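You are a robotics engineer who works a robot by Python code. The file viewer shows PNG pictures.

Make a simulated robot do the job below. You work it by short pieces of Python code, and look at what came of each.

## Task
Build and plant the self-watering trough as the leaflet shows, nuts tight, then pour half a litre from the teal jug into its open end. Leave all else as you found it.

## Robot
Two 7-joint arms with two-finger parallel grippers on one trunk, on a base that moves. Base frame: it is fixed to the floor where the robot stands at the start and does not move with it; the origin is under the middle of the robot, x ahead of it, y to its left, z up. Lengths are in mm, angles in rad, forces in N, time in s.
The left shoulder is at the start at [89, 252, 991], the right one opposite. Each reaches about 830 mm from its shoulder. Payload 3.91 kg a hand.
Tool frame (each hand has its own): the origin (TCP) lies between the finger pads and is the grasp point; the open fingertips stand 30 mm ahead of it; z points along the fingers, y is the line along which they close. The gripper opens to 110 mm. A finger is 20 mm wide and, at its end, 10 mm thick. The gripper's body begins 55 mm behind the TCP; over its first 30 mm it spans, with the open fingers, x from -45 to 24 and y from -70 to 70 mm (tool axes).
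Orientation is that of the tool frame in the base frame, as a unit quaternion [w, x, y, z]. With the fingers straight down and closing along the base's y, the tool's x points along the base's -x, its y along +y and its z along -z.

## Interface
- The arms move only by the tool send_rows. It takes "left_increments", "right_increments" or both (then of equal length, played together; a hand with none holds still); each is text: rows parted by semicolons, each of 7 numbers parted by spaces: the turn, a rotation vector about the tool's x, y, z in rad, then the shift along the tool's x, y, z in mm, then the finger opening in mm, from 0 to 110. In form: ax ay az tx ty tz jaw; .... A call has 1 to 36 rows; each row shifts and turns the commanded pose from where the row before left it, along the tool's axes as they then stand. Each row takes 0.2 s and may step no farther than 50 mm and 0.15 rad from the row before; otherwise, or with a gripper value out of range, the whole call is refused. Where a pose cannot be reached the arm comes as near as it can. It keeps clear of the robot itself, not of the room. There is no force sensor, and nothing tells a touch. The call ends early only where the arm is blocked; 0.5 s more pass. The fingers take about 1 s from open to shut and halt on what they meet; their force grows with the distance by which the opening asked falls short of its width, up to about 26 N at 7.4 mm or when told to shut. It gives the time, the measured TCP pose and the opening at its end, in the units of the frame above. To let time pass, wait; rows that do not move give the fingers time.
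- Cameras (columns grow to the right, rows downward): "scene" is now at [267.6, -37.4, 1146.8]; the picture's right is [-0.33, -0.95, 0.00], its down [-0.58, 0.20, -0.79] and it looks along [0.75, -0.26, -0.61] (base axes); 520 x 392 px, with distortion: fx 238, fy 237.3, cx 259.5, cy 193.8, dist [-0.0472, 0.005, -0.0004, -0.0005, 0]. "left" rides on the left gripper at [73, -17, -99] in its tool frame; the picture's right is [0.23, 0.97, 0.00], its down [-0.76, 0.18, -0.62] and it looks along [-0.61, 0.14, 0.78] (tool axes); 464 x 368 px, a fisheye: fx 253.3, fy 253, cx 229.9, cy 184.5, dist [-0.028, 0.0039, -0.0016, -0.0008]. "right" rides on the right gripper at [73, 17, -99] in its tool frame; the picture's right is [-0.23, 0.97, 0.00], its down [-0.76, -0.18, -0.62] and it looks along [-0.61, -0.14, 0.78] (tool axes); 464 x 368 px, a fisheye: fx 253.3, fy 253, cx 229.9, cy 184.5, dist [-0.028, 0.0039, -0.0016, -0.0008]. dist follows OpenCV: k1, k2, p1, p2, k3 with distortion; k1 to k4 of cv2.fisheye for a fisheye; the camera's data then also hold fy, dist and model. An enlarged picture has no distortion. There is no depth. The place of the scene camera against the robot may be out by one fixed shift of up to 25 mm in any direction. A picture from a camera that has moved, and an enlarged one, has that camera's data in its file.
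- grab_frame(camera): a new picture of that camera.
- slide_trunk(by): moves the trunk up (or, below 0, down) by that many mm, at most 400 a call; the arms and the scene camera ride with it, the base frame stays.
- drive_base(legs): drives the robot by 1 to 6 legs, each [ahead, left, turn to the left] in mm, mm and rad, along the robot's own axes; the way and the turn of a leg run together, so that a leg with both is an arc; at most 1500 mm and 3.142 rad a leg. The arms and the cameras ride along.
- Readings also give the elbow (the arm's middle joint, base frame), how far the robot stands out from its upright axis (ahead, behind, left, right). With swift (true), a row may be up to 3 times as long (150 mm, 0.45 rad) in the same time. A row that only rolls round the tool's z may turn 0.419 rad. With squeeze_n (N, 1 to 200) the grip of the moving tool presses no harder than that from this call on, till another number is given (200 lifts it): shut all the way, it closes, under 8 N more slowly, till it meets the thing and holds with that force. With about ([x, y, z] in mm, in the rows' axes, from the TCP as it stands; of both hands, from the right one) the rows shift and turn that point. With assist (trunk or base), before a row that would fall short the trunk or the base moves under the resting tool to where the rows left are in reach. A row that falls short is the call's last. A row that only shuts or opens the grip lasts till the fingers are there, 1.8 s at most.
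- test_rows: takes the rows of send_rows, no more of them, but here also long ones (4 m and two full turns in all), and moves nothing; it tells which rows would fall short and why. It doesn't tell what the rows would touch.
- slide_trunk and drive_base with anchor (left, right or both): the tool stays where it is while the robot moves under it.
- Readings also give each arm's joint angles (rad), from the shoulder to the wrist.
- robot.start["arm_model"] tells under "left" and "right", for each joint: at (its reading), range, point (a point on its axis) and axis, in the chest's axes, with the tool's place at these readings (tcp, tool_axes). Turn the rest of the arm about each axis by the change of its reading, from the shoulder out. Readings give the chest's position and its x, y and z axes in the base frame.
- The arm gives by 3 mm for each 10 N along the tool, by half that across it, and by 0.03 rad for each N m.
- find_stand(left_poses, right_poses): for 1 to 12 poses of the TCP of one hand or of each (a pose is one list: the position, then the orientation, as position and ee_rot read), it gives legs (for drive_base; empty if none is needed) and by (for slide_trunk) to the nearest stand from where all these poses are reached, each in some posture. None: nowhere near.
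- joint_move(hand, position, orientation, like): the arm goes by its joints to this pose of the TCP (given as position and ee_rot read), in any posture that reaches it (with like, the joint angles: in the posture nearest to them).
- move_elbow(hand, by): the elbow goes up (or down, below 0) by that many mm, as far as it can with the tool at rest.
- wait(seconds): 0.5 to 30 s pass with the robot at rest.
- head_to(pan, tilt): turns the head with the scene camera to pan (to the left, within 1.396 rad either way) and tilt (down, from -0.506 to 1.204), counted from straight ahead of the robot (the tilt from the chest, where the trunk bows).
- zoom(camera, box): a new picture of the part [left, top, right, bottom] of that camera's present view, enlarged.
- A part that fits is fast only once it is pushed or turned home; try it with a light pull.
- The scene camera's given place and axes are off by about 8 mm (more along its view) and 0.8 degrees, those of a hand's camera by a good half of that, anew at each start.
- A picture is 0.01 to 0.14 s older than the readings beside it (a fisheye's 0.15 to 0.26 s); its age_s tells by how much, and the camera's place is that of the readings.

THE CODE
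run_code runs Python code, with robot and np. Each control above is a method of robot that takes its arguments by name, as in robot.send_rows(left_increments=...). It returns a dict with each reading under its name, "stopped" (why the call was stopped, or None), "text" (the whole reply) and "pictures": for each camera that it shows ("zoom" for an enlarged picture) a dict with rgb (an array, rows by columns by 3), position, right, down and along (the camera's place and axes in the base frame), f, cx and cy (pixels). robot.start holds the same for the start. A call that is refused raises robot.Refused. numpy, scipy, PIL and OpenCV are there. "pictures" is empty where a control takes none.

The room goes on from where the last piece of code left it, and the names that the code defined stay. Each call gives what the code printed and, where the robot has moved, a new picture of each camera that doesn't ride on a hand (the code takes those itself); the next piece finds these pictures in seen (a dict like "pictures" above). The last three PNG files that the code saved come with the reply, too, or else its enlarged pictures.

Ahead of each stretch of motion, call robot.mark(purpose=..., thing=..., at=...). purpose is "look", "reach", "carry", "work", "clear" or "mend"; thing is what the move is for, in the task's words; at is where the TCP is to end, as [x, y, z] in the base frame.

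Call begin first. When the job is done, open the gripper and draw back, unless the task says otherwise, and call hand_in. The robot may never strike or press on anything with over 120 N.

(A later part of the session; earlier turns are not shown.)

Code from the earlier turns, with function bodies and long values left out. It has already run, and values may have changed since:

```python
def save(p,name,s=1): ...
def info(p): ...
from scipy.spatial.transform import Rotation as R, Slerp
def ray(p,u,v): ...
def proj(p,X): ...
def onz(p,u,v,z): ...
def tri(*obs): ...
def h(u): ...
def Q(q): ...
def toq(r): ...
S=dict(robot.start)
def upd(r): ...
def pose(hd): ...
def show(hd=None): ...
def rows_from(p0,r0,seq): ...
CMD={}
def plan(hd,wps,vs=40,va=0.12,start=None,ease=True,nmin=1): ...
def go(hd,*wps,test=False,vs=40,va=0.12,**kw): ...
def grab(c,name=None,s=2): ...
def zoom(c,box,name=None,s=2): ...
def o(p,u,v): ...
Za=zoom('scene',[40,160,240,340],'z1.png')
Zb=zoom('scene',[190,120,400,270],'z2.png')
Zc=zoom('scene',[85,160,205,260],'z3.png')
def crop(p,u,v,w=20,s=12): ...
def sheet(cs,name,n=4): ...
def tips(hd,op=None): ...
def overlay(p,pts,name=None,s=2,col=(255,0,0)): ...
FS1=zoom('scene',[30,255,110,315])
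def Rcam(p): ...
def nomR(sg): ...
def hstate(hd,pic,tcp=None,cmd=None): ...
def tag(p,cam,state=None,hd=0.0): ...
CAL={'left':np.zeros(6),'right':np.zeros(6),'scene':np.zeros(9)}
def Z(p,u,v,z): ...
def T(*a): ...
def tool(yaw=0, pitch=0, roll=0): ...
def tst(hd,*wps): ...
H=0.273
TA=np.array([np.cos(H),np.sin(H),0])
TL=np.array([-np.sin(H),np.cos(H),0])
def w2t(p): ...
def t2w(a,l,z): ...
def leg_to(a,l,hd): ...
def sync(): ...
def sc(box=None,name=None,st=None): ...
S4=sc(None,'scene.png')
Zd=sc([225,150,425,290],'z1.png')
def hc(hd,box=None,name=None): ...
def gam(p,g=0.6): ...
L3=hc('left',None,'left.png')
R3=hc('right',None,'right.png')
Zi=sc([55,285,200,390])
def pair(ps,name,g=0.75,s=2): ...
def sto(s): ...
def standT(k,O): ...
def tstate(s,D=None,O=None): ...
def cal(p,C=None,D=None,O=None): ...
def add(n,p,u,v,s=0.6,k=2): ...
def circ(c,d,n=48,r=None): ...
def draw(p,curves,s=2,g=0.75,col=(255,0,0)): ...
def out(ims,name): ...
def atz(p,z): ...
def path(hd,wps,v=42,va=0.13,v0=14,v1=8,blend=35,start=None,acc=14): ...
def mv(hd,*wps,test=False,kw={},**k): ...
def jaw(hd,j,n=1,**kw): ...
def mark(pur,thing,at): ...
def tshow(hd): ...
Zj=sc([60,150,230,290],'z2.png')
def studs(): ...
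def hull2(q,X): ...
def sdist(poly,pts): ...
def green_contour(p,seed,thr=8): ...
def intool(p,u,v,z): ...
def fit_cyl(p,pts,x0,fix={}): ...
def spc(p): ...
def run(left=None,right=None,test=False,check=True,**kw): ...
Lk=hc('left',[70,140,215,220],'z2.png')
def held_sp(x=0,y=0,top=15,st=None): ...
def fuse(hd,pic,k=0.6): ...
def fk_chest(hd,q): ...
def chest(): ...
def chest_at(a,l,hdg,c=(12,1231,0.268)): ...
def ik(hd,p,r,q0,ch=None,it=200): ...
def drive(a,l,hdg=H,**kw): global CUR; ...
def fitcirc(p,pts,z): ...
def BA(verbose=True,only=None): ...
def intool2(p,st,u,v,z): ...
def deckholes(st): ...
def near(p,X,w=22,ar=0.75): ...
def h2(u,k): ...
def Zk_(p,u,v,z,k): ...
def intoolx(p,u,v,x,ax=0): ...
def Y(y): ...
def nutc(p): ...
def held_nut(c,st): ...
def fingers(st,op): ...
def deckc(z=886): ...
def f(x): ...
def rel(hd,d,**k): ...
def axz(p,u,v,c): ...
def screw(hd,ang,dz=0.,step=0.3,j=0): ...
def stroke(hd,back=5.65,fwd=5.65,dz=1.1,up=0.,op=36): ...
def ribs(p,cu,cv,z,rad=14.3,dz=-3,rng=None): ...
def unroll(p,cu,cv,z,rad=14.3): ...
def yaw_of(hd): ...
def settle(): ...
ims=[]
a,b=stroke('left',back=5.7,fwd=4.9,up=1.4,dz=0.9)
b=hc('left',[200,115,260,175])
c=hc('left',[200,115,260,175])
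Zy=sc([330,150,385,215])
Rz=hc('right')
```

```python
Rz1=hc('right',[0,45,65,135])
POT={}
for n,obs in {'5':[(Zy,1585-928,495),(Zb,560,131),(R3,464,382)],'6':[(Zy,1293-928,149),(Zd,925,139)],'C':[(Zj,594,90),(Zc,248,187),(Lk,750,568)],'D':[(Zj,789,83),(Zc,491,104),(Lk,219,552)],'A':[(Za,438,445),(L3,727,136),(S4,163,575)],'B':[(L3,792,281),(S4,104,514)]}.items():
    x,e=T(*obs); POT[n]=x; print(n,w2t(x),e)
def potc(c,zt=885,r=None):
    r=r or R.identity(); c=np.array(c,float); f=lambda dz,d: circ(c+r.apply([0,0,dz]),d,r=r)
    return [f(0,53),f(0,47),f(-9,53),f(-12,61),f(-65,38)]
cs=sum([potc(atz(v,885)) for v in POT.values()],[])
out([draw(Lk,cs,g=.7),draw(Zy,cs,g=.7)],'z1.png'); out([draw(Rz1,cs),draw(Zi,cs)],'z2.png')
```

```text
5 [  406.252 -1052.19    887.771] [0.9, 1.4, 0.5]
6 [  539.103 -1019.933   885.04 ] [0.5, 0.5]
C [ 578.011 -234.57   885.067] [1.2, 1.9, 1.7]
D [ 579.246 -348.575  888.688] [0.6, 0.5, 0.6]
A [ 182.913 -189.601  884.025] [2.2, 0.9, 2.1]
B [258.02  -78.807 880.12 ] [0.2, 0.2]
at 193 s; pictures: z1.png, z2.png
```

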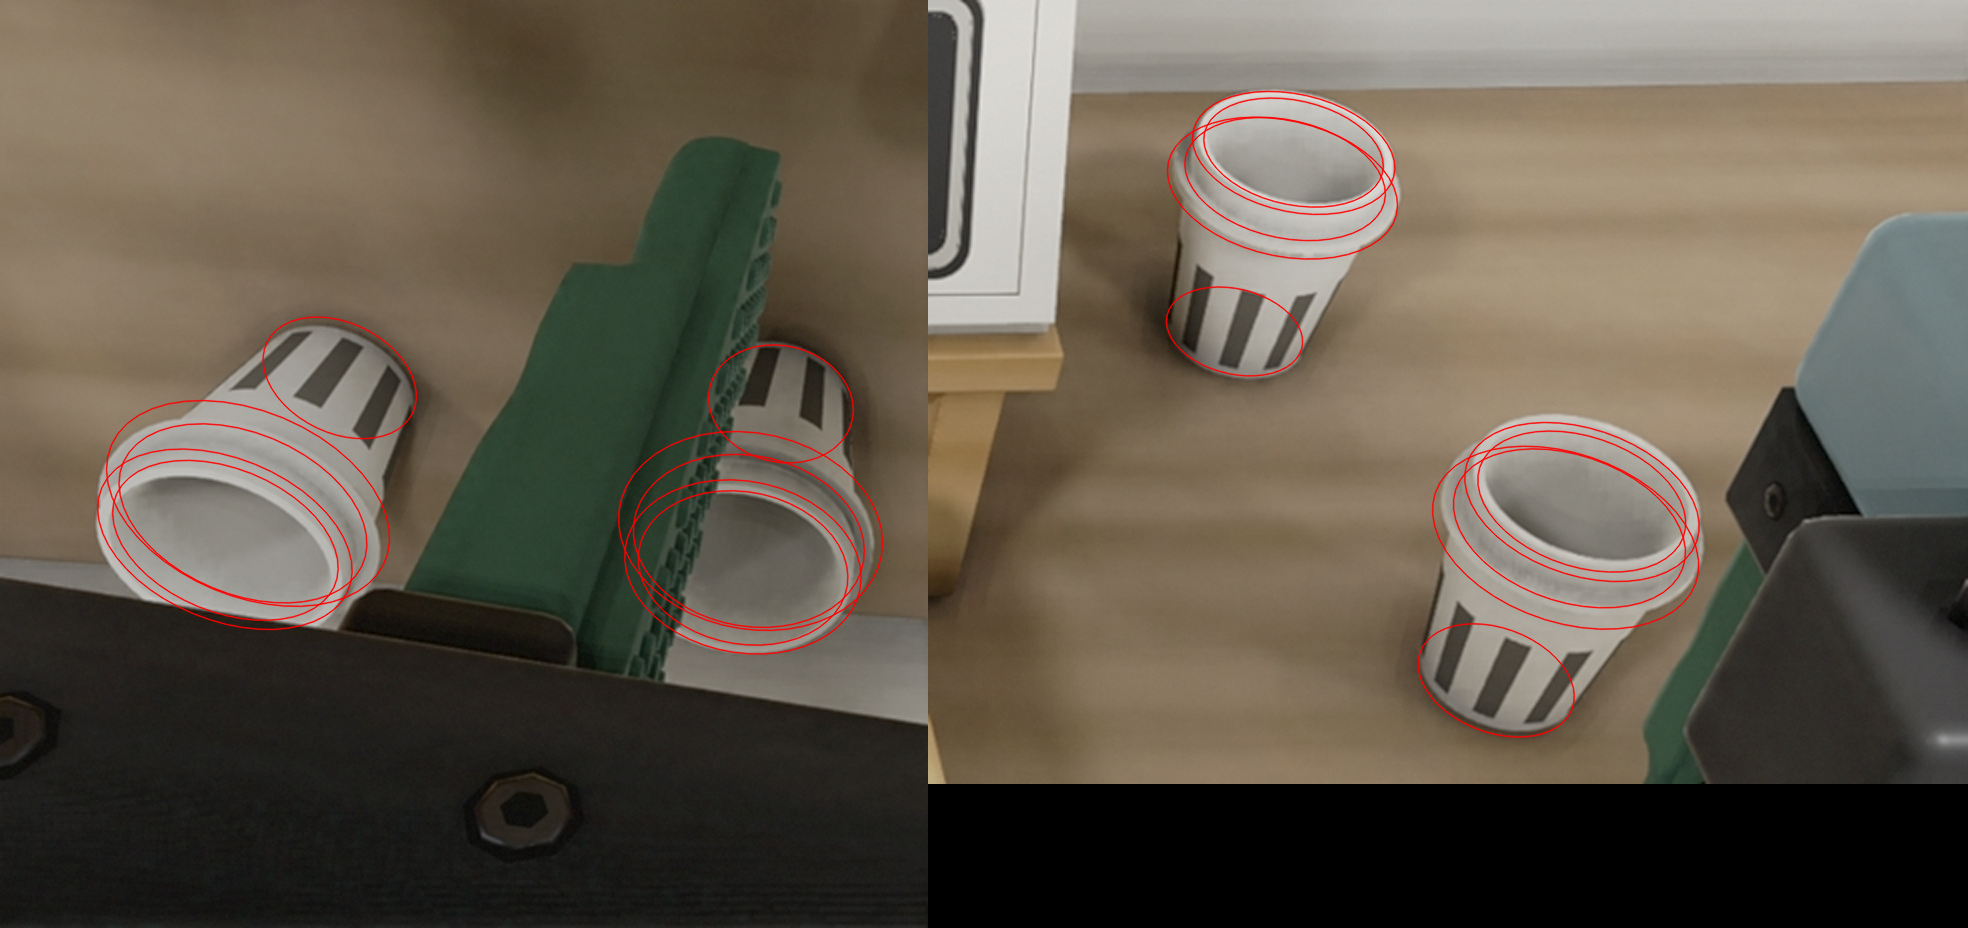

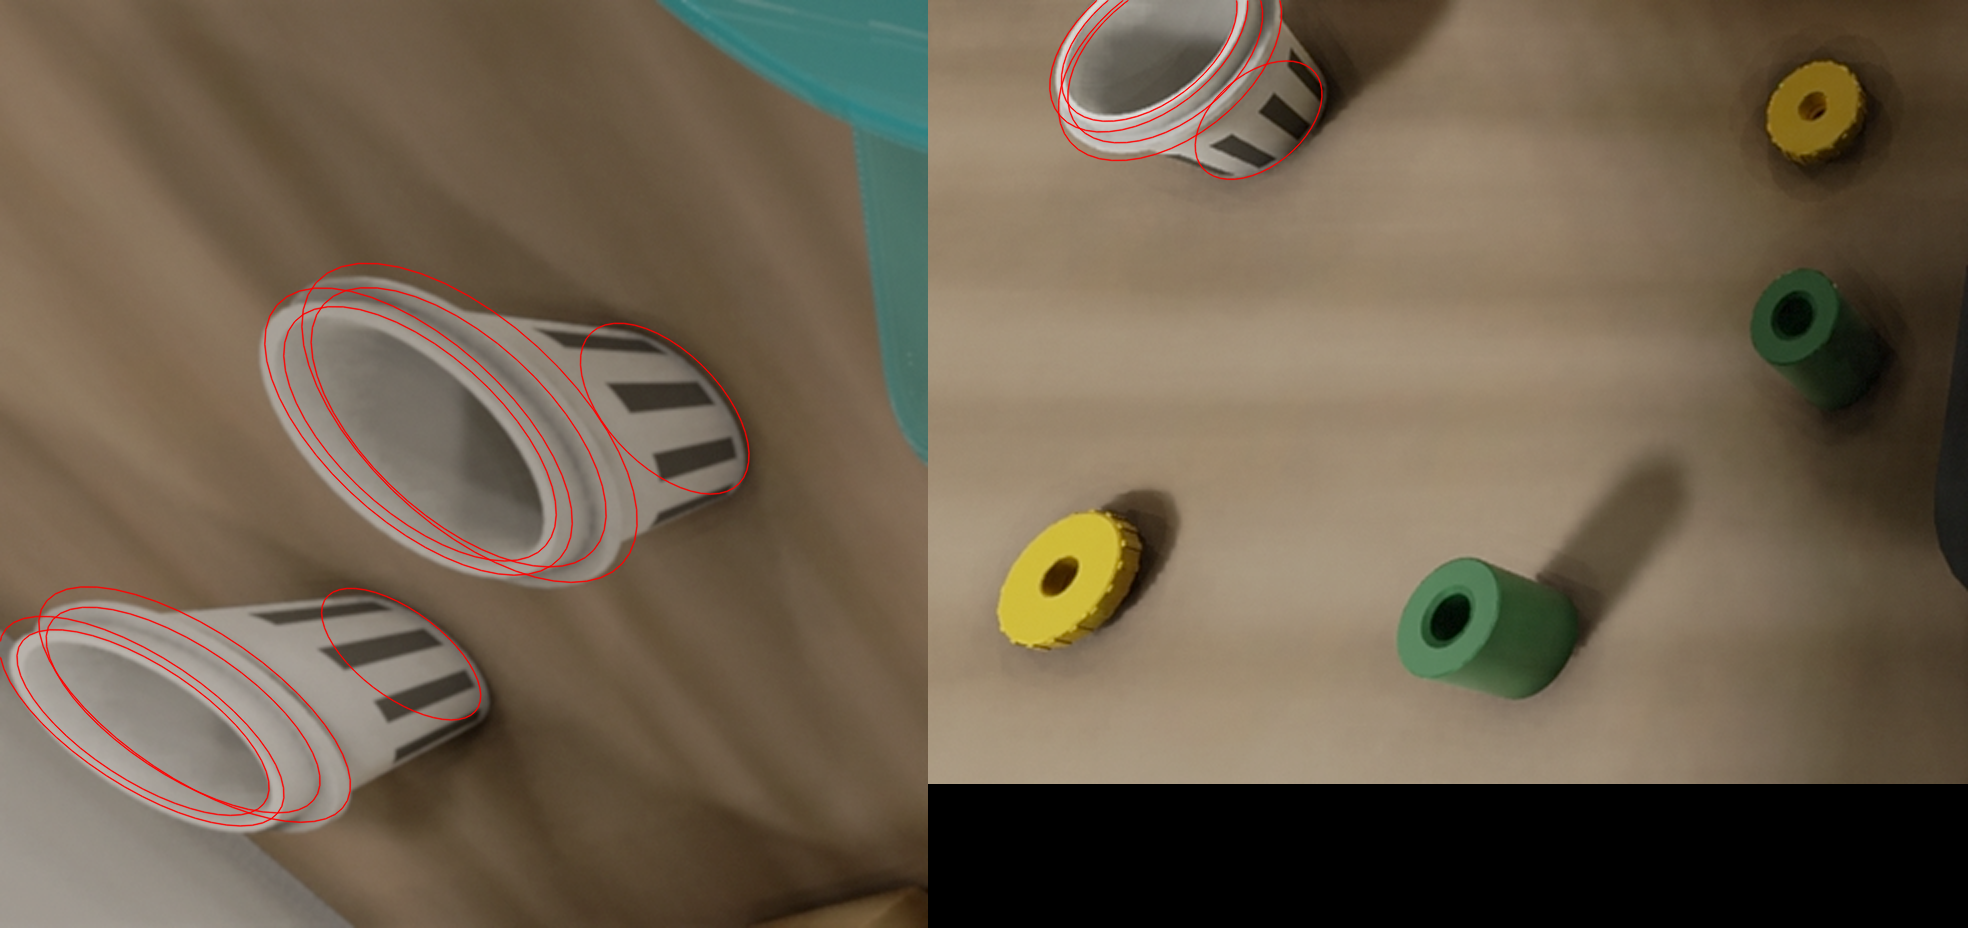

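```python
p,r,_=CMD['left']; y0=yaw_of('left'); print(y0)
mark('clear','nut',atz(p,990))
run(left=[(p,r*R.from_rotvec([0,0,-0.02]),37)])
CMD['left'][0],CMD['left'][1]=pose('left'); p=CMD['left'][0]
gA=atz(POT['A'],909)
mark('reach','net pot',gA)
mv('left',(atz(p,990),Y(y0+0.2),40),(t2w(130,-400,1000),Y(y0+1.2),60),(atz(gA,995),Y(0.5),72),(atz(gA,960),Y(0.6),74),va=0.145); settle()
tshow('left')
Lv=hc('left',[140,60,320,240])
def potc(c,r=None):
    r=r or R.identity(); c=np.array(c,float); f=lambda dz,d: circ(c+r.apply([0,0,dz]),d,r=r)
    return [f(0,52),f(0,46),f(-9,59.5),f(-66,38)]
out([draw(Lv,potc(atz(POT['A'],886)))],'z1.png')
Zu=sc([120,245,335,345]); out([draw(Zu,[])],'z2.png')
```

```text
-1.2200000000000002
left at t [  87.3 -514.2  919. ] err [-1.2  2.3 -2.3] [-0.001  0.003  0.002] open 36.4
left at t [ 181.5 -189.8  960.2] err [-1.4 -0.5  0.2] [ 0.     0.    -0.002] open 73.7
left t [ 181.17  -189.672  960.2  ] q [2.037, 1.442, -2.035, 1.66, -1.567, 1.312, -2.323] elbow [-113.008 -155.489 1230.2  ] [0.698, -5.236]
at 198 s; pictures: scene, z1.png, z2.png
```

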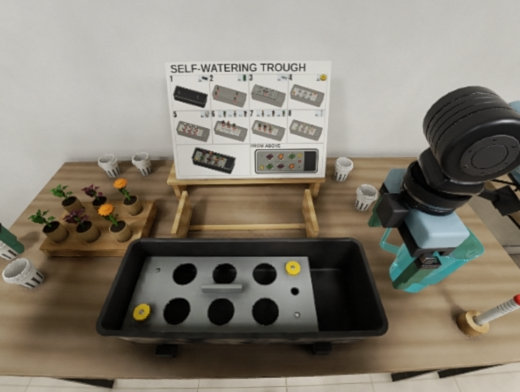

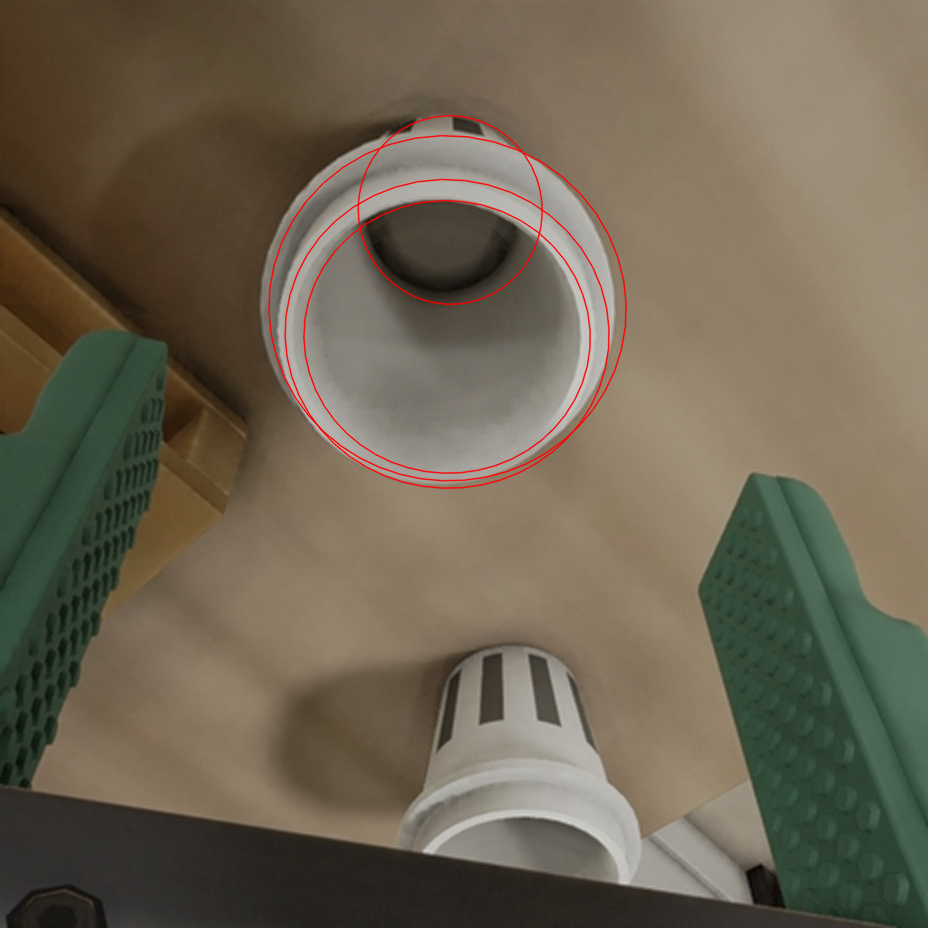

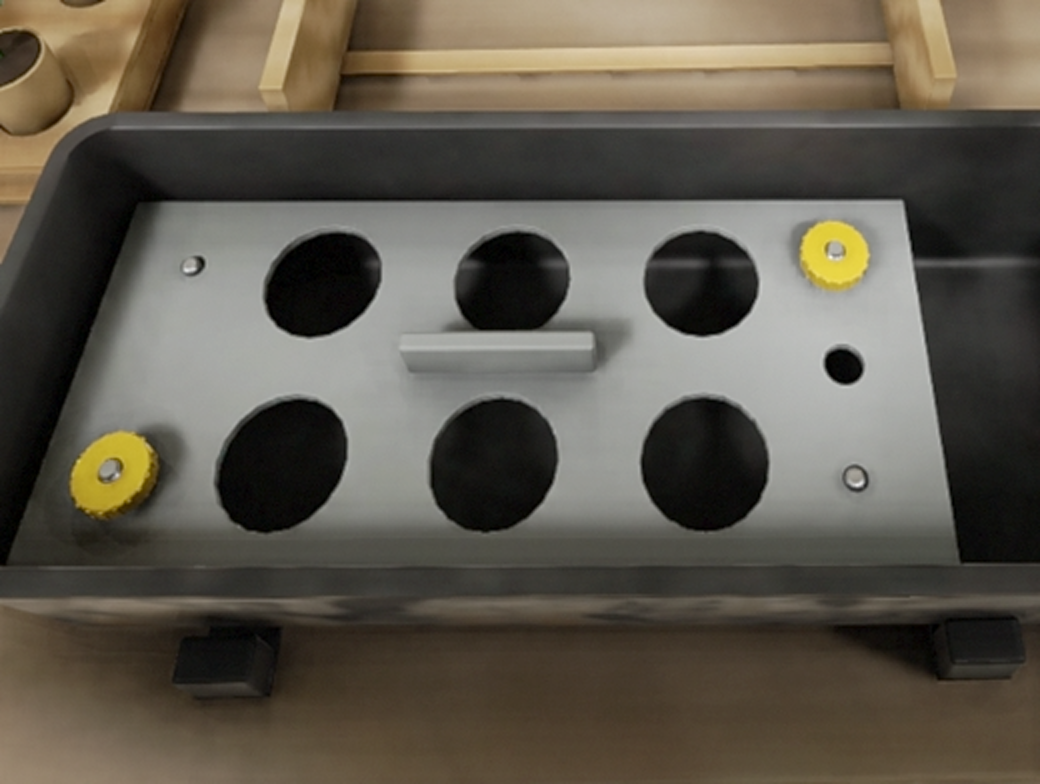

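```python
CAL['scene'][8]+=1.7
ZD=887.5
print(w2t(Z(Zu,111,467,905.3)),w2t(Z(Zu,835,248,905.3)))
HP={k:w2t(Z(Zu,*v,ZD)) for k,v in dict(FL=(322,282),FM=(512,280),FR=(701,281),NL=(281,463),NM=(493,463),NR=(704,462),fl=(844,364)).items()}
for k,v in HP.items(): print(k,v)
print(fitcirc(Zu,[(640,462),(770,460),(705,394),(705,531),(660,412),(750,510)],ZD)[1])
for z in(884,886,888):
    c,d,s=fitcirc(Lv,[(277,332),(601,335),(440,179),(440,480),(325,225),(556,226)],z); print(z,w2t(c),d,s)
Lw=hc('left',[205,165,275,235])
out([draw(Lw,potc(atz(POT['B'],886)),g=.8)],'z1.png')
```

```text
[  87.879 -515.957  905.3  ] [ 171.984 -806.818  905.3  ]
FL [ 169.792 -576.927  887.5  ]
FM [ 168.806 -662.345  887.5  ]
FR [ 166.411 -747.47   887.5  ]
NL [  93.541 -575.573  887.5  ]
NM [  91.619 -660.902  887.5  ]
NR [  90.083 -745.832  887.5  ]
fl [ 127.924 -807.152  887.5  ]
51.86694672030509
884 [ 183.854 -190.252  884.   ] 51.64836431837286 0.32901758553179156
886 [ 183.244 -190.872  886.   ] 51.055298315016415 0.3252395540865543
888 [ 182.633 -191.491  888.   ] 50.46223231165899 0.3214615226413218
at 198 s; pictures: z1.png
```

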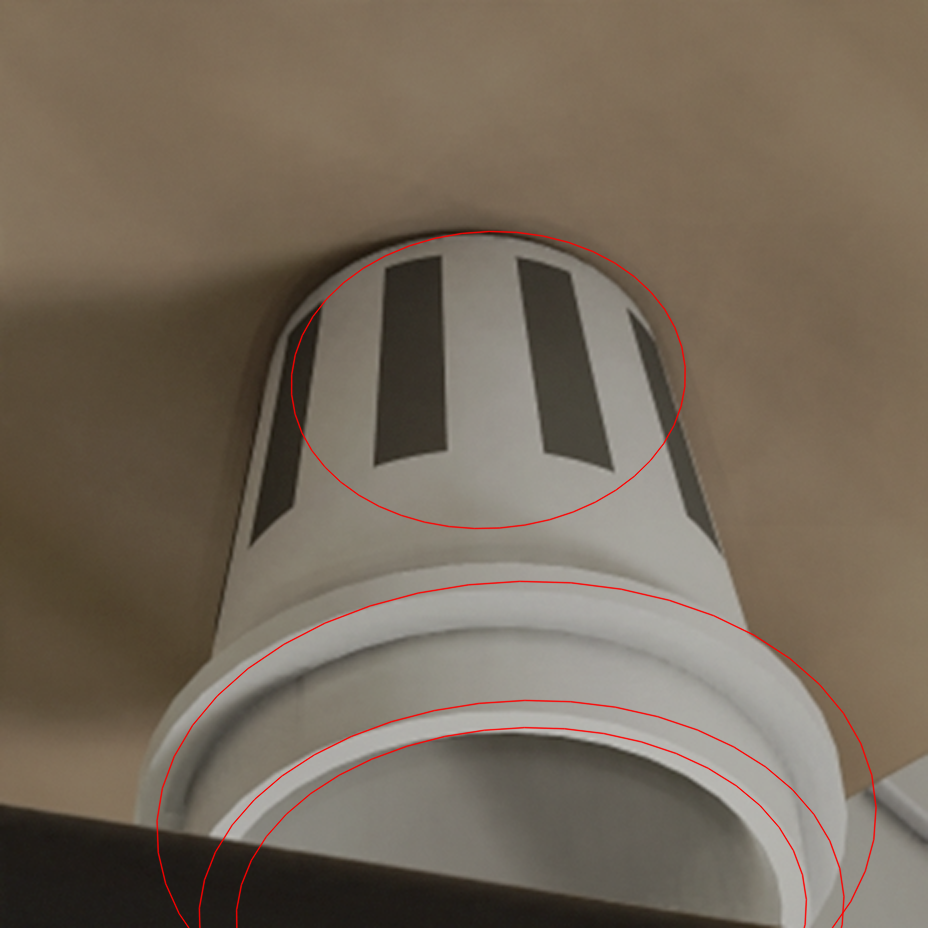

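```python
HOLE={k:t2w(v[0]+0.5,v[1]+0.7,ZD) for k,v in HP.items()}
fuse('left',Lv)
g=atz(fitcirc(Lv,[(277,332),(601,335),(440,179),(440,480),(325,225),(556,226)],886.5)[0],908.5)
run(left=path('left',[(g,Y(0.6),64)],v=25,v1=5)+[(g,Y(0.6),0)])
Lx=hc('left',[140,60,320,240])
mark('carry','net pot',atz(HOLE['NL'],922))
mv('left',(atz(g,1045),),(t2w(135,-470,1045),),(atz(HOLE['NL'],1045),),(atz(HOLE['NL'],1000),),blend=35); settle()
Ly=hc('left',[140,60,320,240])
def heldpot(st,c=(0,0,22)):
    tp,tr=tstate(st); return potc(tp+tr.apply(c),tr*R.from_rotvec([np.pi,0,0]))
def potc(c,r=None):
    r=r or R.identity(); c=np.array(c,float); f=lambda dz,d: circ(c+r.apply([0,0,dz]),d,r=r)
    return [f(0,51),f(0,45.5),f(-10,59),f(-66.5,38)]
def holes(): return [circ(v,52 if k!='fl' else 16) for k,v in HOLE.items()]
out([draw(Lx,heldpot(Lx['state'])),draw(Ly,heldpot(Ly['state'])+holes())],'z1.png')
```

```text
left at t [ 184.  -188.7  909.5] err [0.3 2.5 1. ] [-0.002  0.004 -0.005] open 49.3
left at t [  95.2 -574.6 1000.5] err [1.  0.5 0.5] [ 0.001 -0.002 -0.002] open 49.3
at 205 s; pictures: scene, z1.png
```

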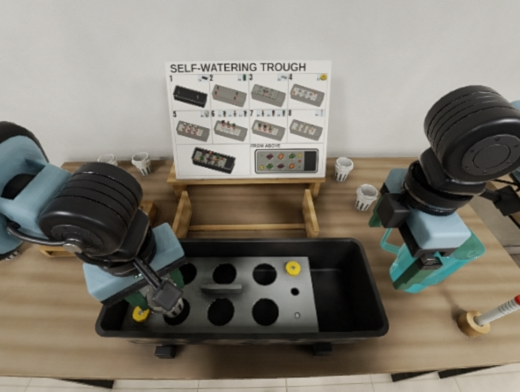

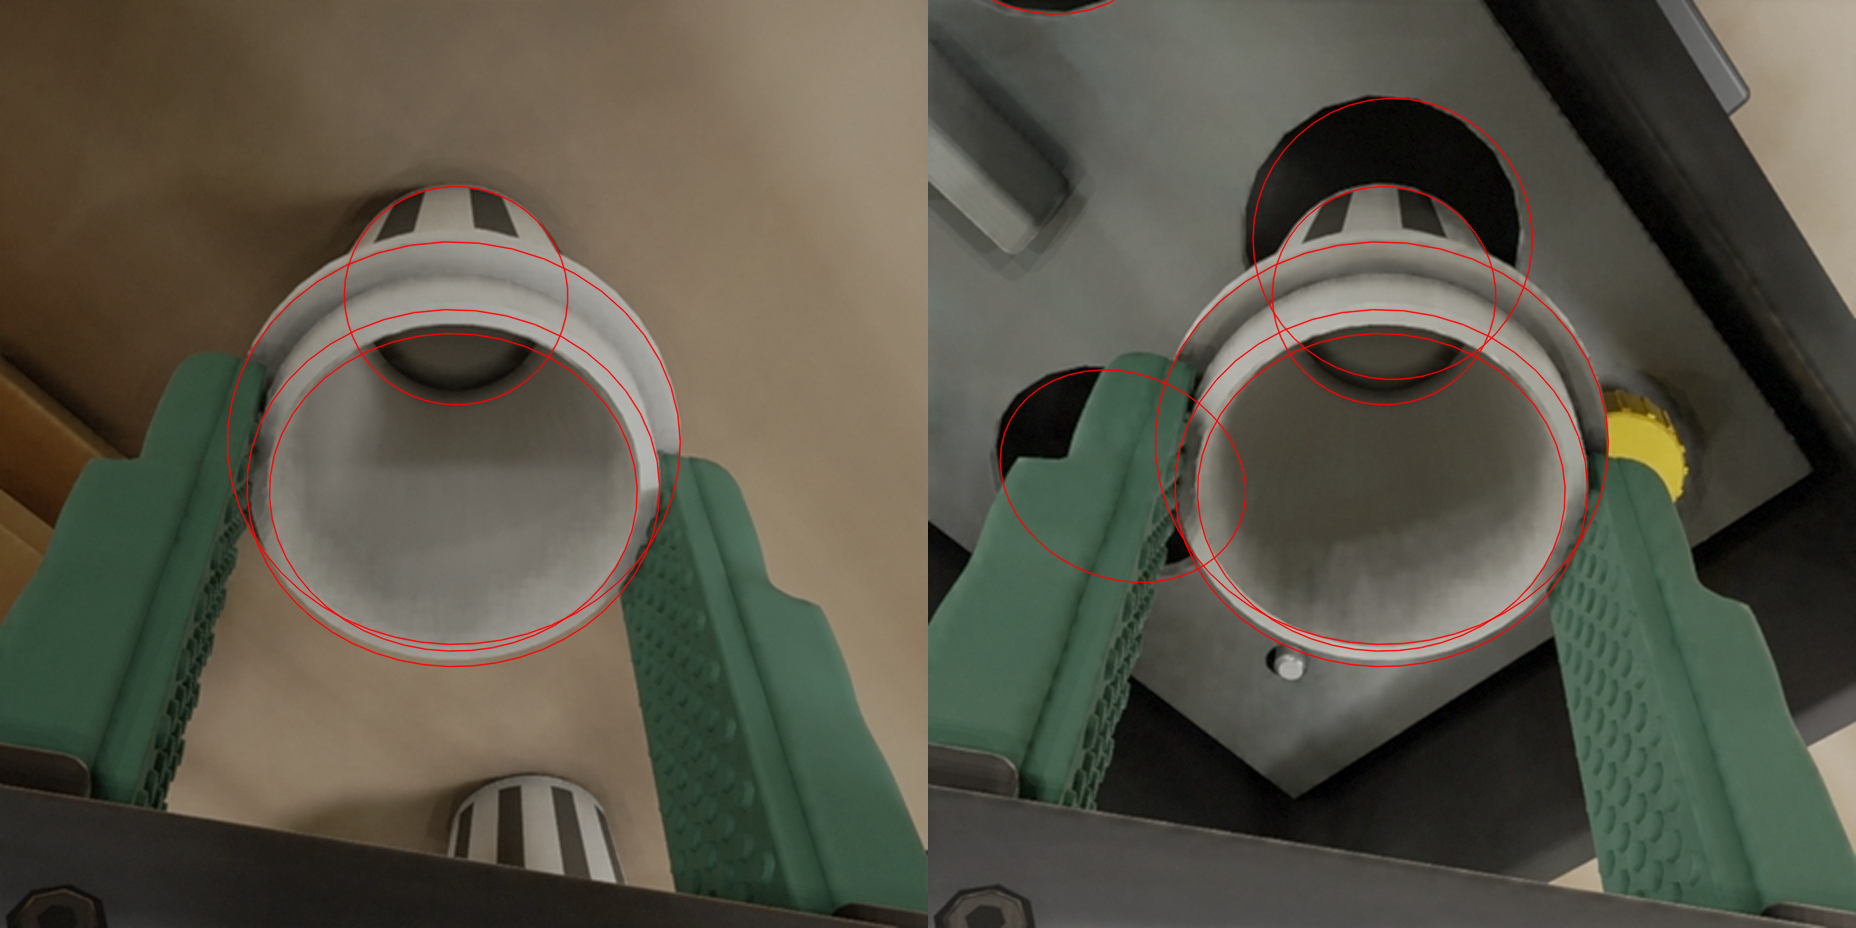

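```python
for k in HOLE: HOLE[k]=HOLE[k]+TA*0.6-TL*1.0
fuse('left',Ly)
g=atz(HOLE['NL']-Y(0.6).apply([0.3,0,0]),921.5)
run(left=path('left',[(g,Y(0.6))],v=22,v1=3,acc=4)+[(g,Y(0.6),59)])
POT['B']=atz(POT['B'],886.5)+Y(0.6).apply([-0.5,-2.4,0]); gB=atz(POT['B'],908.5)
mark('reach','net pot',gB)
mv('left',(atz(g,1000),None,62),(t2w(135,-440,1005),None,70),(atz(gB,1000),Y(0.7),74),(atz(gB,960),)); settle(); tshow('left')
Lv=hc('left',[140,60,320,240]); Zu=sc([120,245,235,345])
out([draw(Lv,potc(POT['B'])),draw(Zu,potc(atz(HOLE['NL'],900.5))[:3])],'z1.png')
```

```text
left at t [  93.8 -574.7  922.8] err [-1.3  0.7  1.3] [ 0.001 -0.002 -0.002] open 58.2
left at t [260.2 -79.8 960.5] err [0.2 0.8 0.5] [-0.007 -0.004  0.004] open 74.0
left t [260.19  -79.912 960.5  ] q [1.855, 1.122, -1.963, 0.864, -1.325, 1.304, -2.73] elbow [ -19.057 -193.425 1222.2  ] [0.175, -5.76]
at 211 s; pictures: scene, z1.png
```

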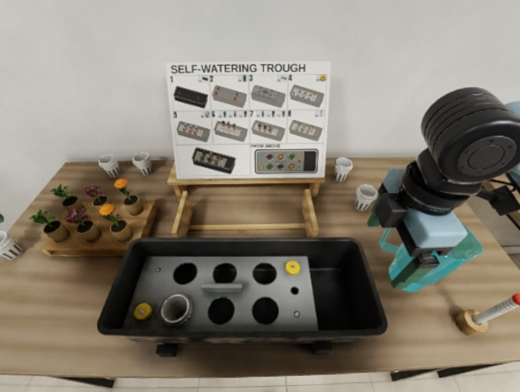

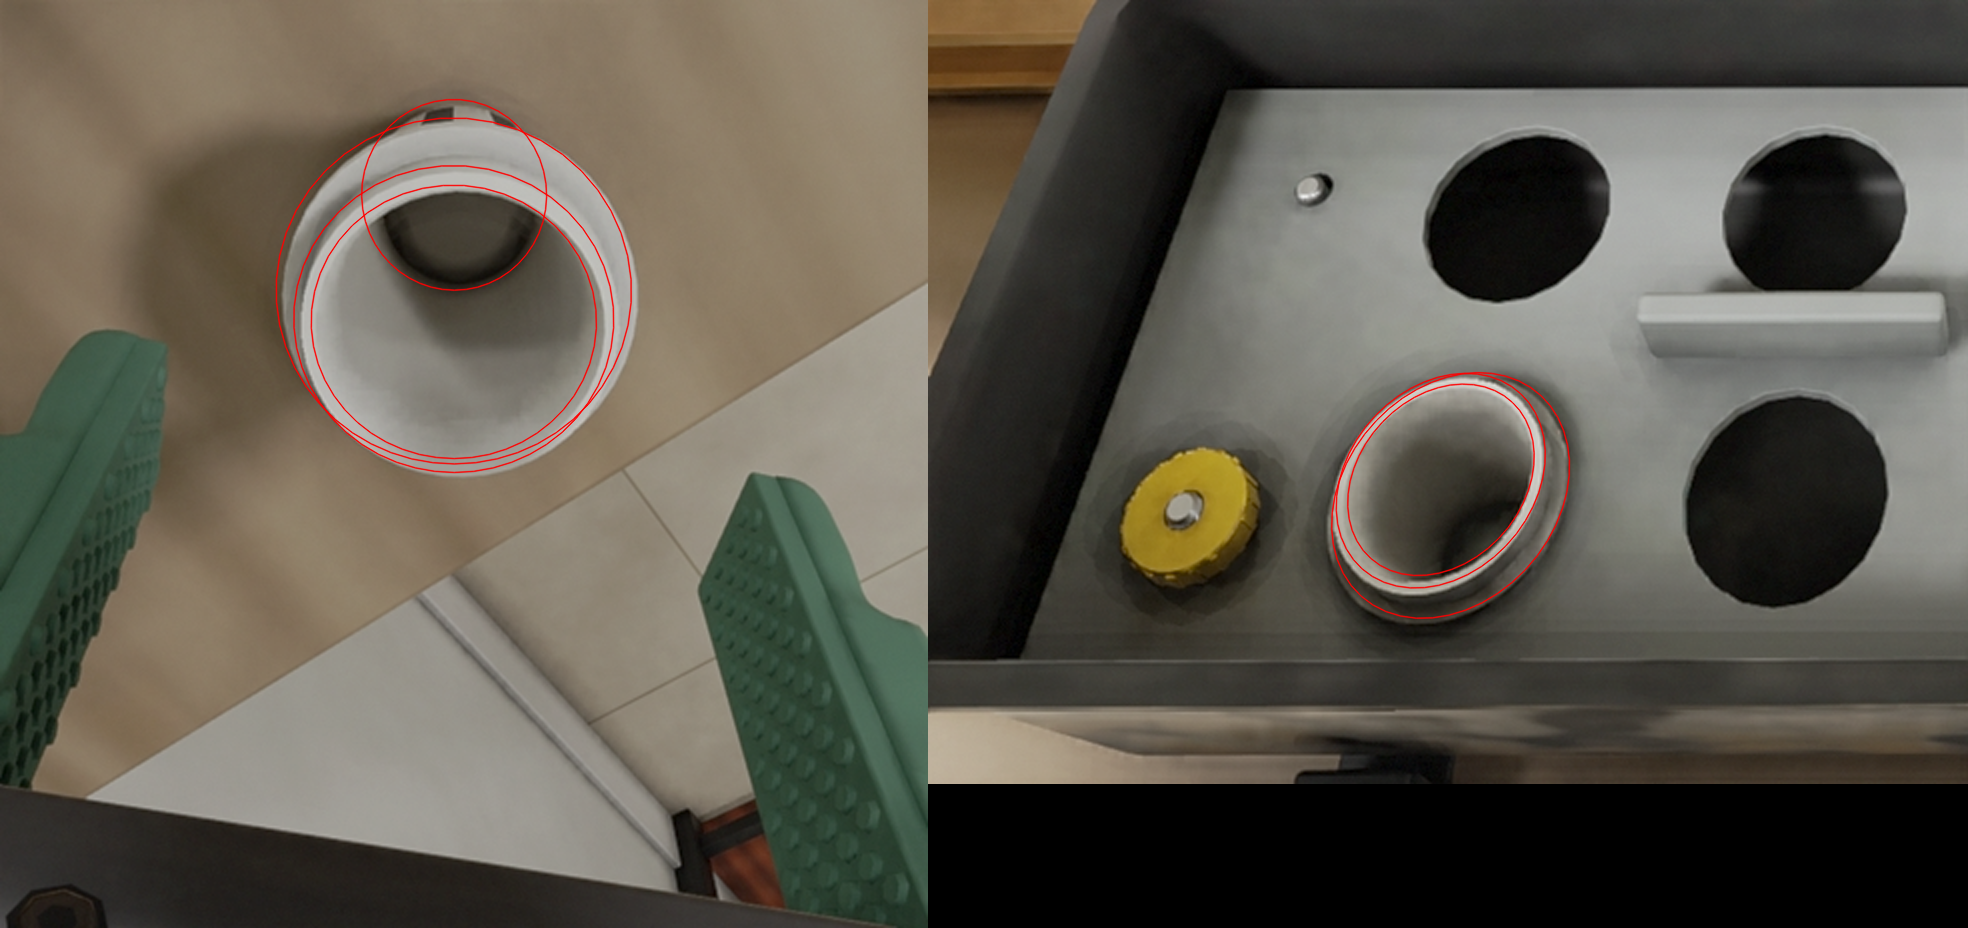

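```python
def pot_center(p,du,dv,c):
    uv=(proj(cal(p),c)+.5)*2-.5; return Z(p,uv[0]+du,uv[1]+dv,c[2])
fuse('left',Lv)
g=atz(pot_center(Lv,5,4,POT['B']),908.5)
run(left=path('left',[(g,Y(0.7),64)],v=25,v1=5)+[(g,Y(0.7),0)])
mark('carry','net pot',atz(HOLE['FL'],922))
mv('left',(atz(g,1055),),(t2w(190,-230,1060),),(atz(HOLE['FL'],1045),Y(0.3)),(atz(HOLE['FL'],1000),),blend=35); settle()
Ly=hc('left',[140,60,320,240])
out([draw(Ly,heldpot(Ly['state'])+holes())],'z1.png')
```

```text
left at t [258.1 -79.1 909.1] err [-1.5 -0.   0.6] [ 0.001  0.003 -0.001] open 48.6
left at t [ 170.6 -575.9 1001.9] err [-0.6  1.2  1.9] [ 0.001  0.002 -0.003] open 48.6
at 218 s; pictures: scene, z1.png
```

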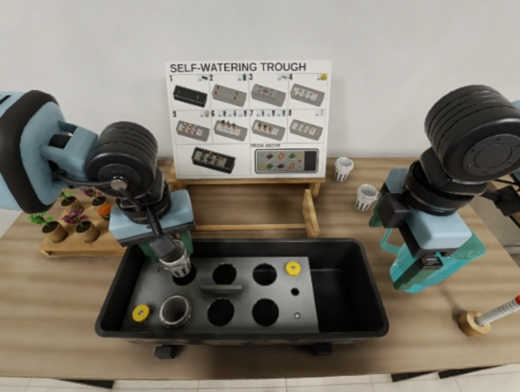

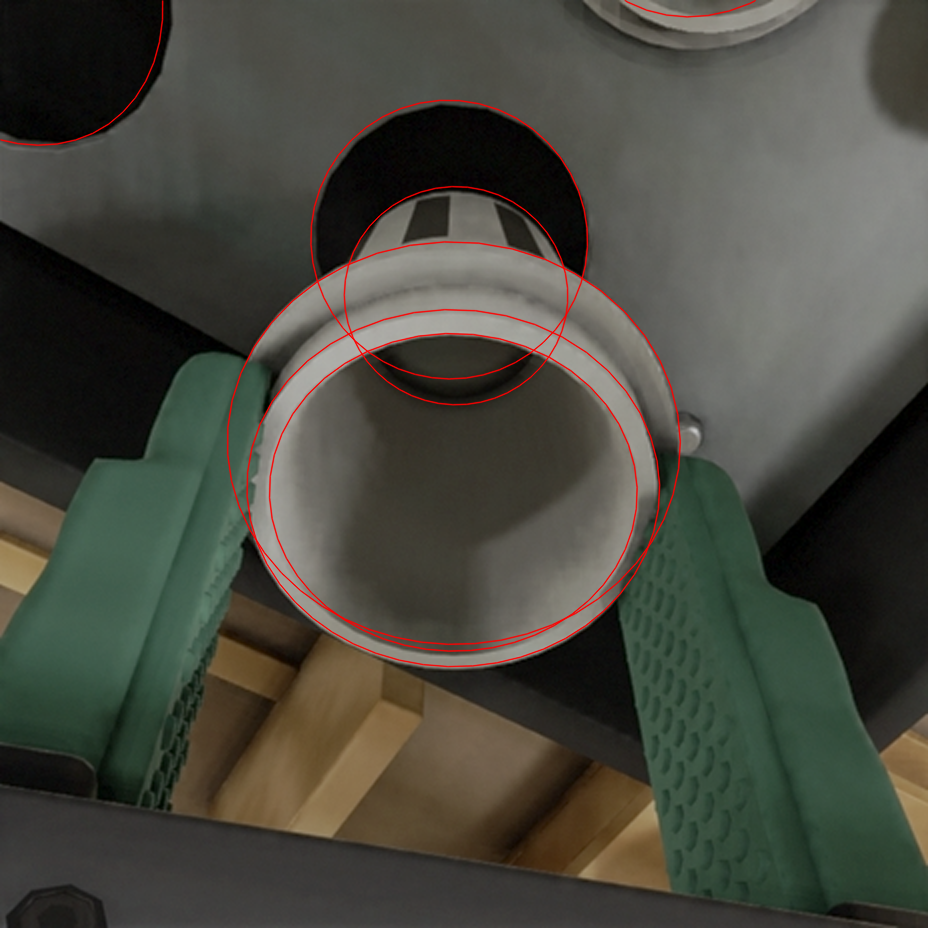

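```python
fuse('left',Ly)
g=atz(HOLE['FL']+Y(0.3).apply([0.2,0.4,0]),921.5)
run(left=path('left',[(g,Y(0.3))],v=22,v1=3,acc=4)+[(g,Y(0.3),60)])
POT['5']=t2w(405.5,-1052.5,886.5); g5=atz(POT['5'],908.5)
Rz=hc('right'); fuse('right',Rz,1.0)
mark('clear','net pot',t2w(165,-470,1060))
mv('left',(atz(g,1000),None,64),(t2w(165,-470,1060),Y(0.5),74))
mark('reach','net pot',g5)
mv('right',(t2w(300,-1000,1060),Y(0.5),80),(atz(g5,1030),Y(0),74),(atz(g5,960),),va=0.145); settle(); tshow('right')
Rv=hc('right',[140,60,320,240])
out([draw(Rv,potc(POT['5'])+potc(atz(POT['6'],886.5)))],'z1.png')
```

```text
left at t [ 170.4 -576.9  920.1] err [-0.2 -0.1 -1.4] [ 0.     0.    -0.003] open 59.5
left at t [ 164.4 -472.3 1060. ] err [ 0.1 -2.4  0. ] [ 0.007 -0.001  0.002] open 73.9
right at t [  405.8 -1050.7   960.6] err [-0.2  1.8  0.6] [-0.001 -0.004  0.   ] open 74.0
right t [  405.321 -1050.694   960.7  ] q [1.745, 0.522, -1.693, 0.878, 1.623, -1.398, 0.349] elbow [  110.681 -1126.459  1201.5  ] [2.618, -3.316]
at 226 s; pictures: scene, z1.png
```

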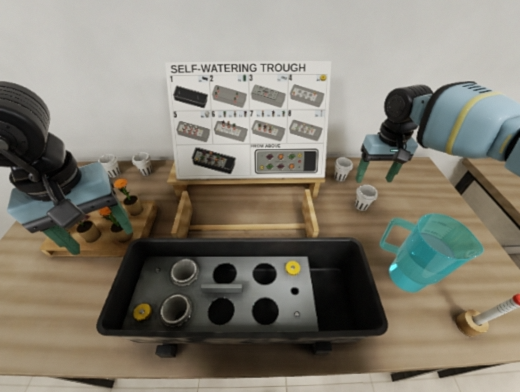

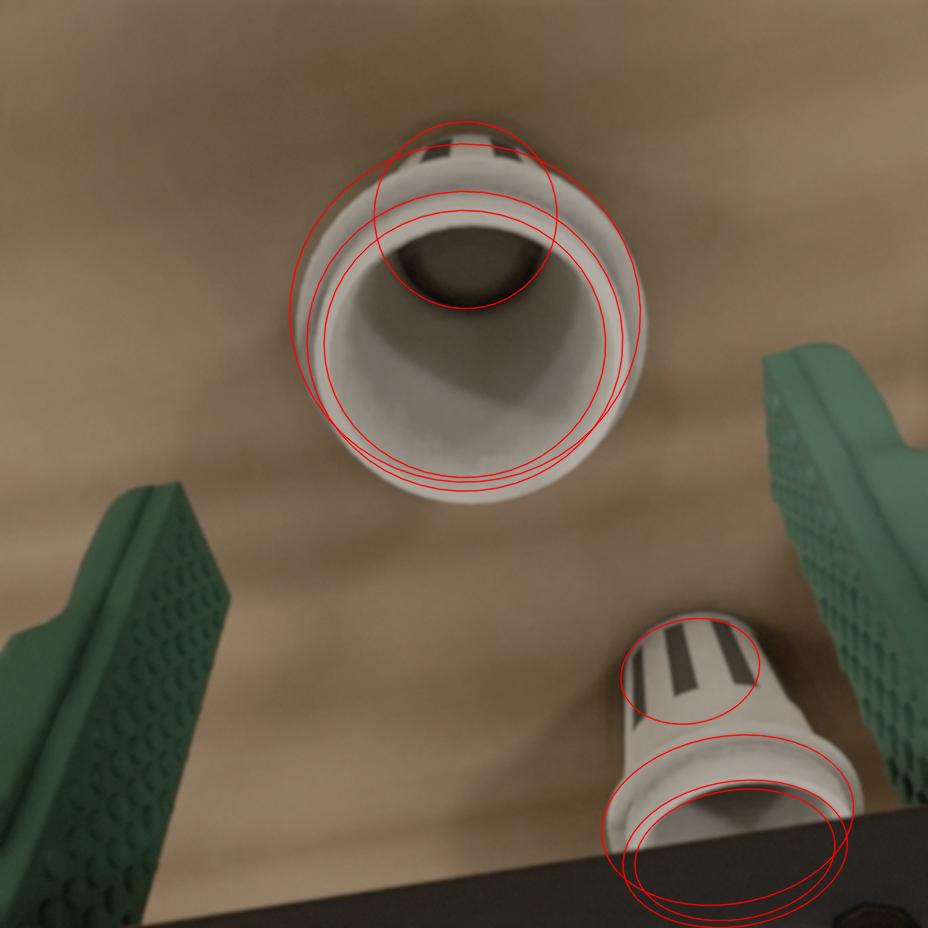

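```python
POT['6']=pot_center(Rv,7,-2,atz(POT['6'],886.5)); print(w2t(POT['6']))
fuse('right',Rv)
g=atz(pot_center(Rv,7,13,POT['5']),908.5); print(w2t(g))
run(right=path('right',[(g,Y(0),64)],v=25,v1=5)+[(g,Y(0),0)])
mark('carry','net pot',atz(HOLE['NR'],922))
mv('right',(atz(g,1050),),(t2w(330,-910,1060),),(atz(HOLE['NR'],1045),),(atz(HOLE['NR'],1000),),blend=40); settle(); tshow('right')
Ry=hc('right',[140,60,320,240])
out([draw(Ry,heldpot(Ry['state'])+holes())],'z1.png')
```

```text
[  538.766 -1018.31    886.5  ]
[  407.945 -1051.896   908.5  ]
right at t [  408.7 -1054.2   910.3] err [ 1.3 -2.1  1.8] [ 0.003 -0.004  0.   ] open 48.4
right at t [  92.6 -746.5  999.9] err [ 1.4  0.  -0.1] [ 0.002 -0.002  0.   ] open 48.4
right t [  92.694 -746.747 1000.   ] q [1.868, 0.274, -1.728, 2.098, 1.527, -1.429, 1.819] elbow [  139.13  -1051.555  1233.1  ] [1.222, -4.712]
at 232 s; pictures: scene, z1.png
```

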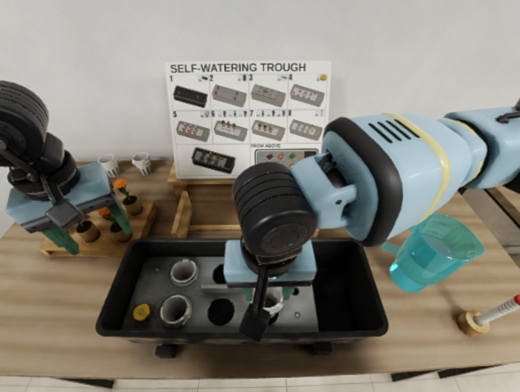

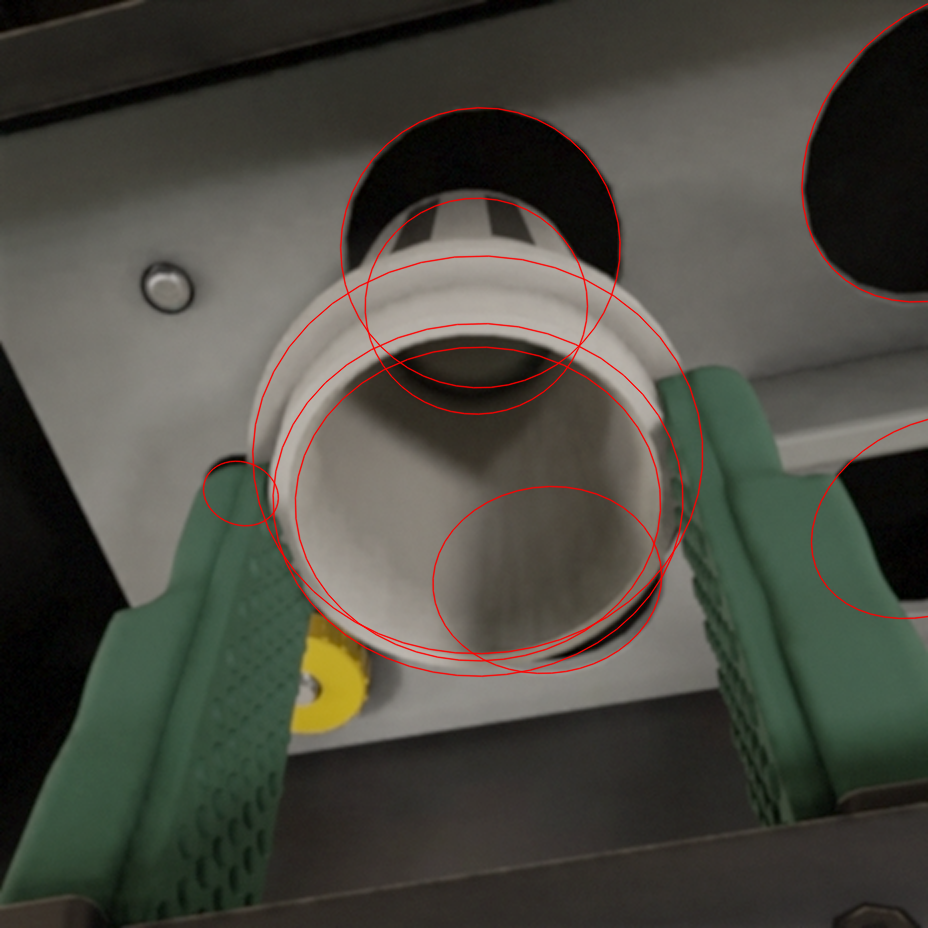

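```python
fuse('right',Ry)
g=atz(HOLE['NR']-Y(0).apply([0.6,-0.4,0]),922.3)
run(right=path('right',[(g,Y(0))],v=22,v1=3,acc=4)+[(g,Y(0),60)])
g6=atz(POT['6'],908.5)
mark('reach','net pot',g6)
mv('right',(atz(g,1010),None,64),(t2w(262,-1075,1075),Y(-0.2),74),blend=50)
ch=chest_at(-168,-790,H+0.3)
for p_ in(g6,atz(g6,1050),atz(HOLE['FR'],922)): print(ik('right',p_,Y(0),S['right_joint angles'],ch))
r=drive(-168,-790,H+0.3)
```

```text
right at t [  93.5 -745.8  922.8] err [1.7 0.4 0.5] [ 0.002 -0.002  0.   ] open 59.6
right at t [  264.8 -1074.3  1075.5] err [2.5 1.4 0.5] [0.004 0.    0.001] open 73.8
(array([ 1.677,  0.655, -1.717,  0.772,  1.657, -1.308,  0.415]), 0.1, array([  255., -1111.,  1176.]))
(array([ 1.915,  0.724, -1.688,  0.901,  1.657, -1.554,  0.472]), 0.1, array([  251., -1131.,  1243.]))
(array([ 1.717,  0.415, -1.817,  2.082,  1.325, -1.371,  2.005]), 0.0, array([  267., -1032.,  1180.]))
base [-166.929 -794.62     0.   ] 0.29999999999999993 None
left t [ 119.685 -427.813 1058.   ] q [2.204, 1.021, -1.955, 2.166, -1.442, 1.412, -1.539] elbow [-114.186 -231.278 1293.1  ] [1.396, -4.538]
right t [ 396.884 -972.525 1073.5  ] q [1.986, 0.995, -1.684, 1.705, 1.66, -1.583, 0.899] elbow [  208.015 -1216.85   1260.8  ] [2.094, -3.84]
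at 239 s; pictures: scene
```

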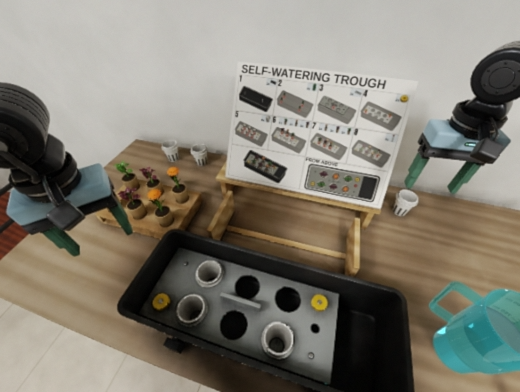

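```python
Rz=hc('right'); fuse('right',Rz,1.0)
mv('right',(t2w(470,-1020,1040),Y(0),74),(atz(g6,1000),),(atz(g6,960),),blend=30); settle(); tshow('right')
Rv=hc('right',[140,60,320,240])
out([draw(Rv,potc(POT['6'])),draw(hc('right'),[])],'z1.png')
Zz=sc([400,270,520,392],'z2.png')
```

```text
right at t [  538.7 -1019.4   961.1] err [ 0.2 -1.1  1.1] [-0.002  0.002 -0.002] open 73.8
right t [  538.437 -1019.22    961.   ] q [1.738, 0.686, -1.688, 0.831, 1.639, -1.398, 0.447] elbow [  252.329 -1121.258  1201.4  ] [2.443, -3.316]
at 242 s; pictures: scene, z1.png, z2.png
```

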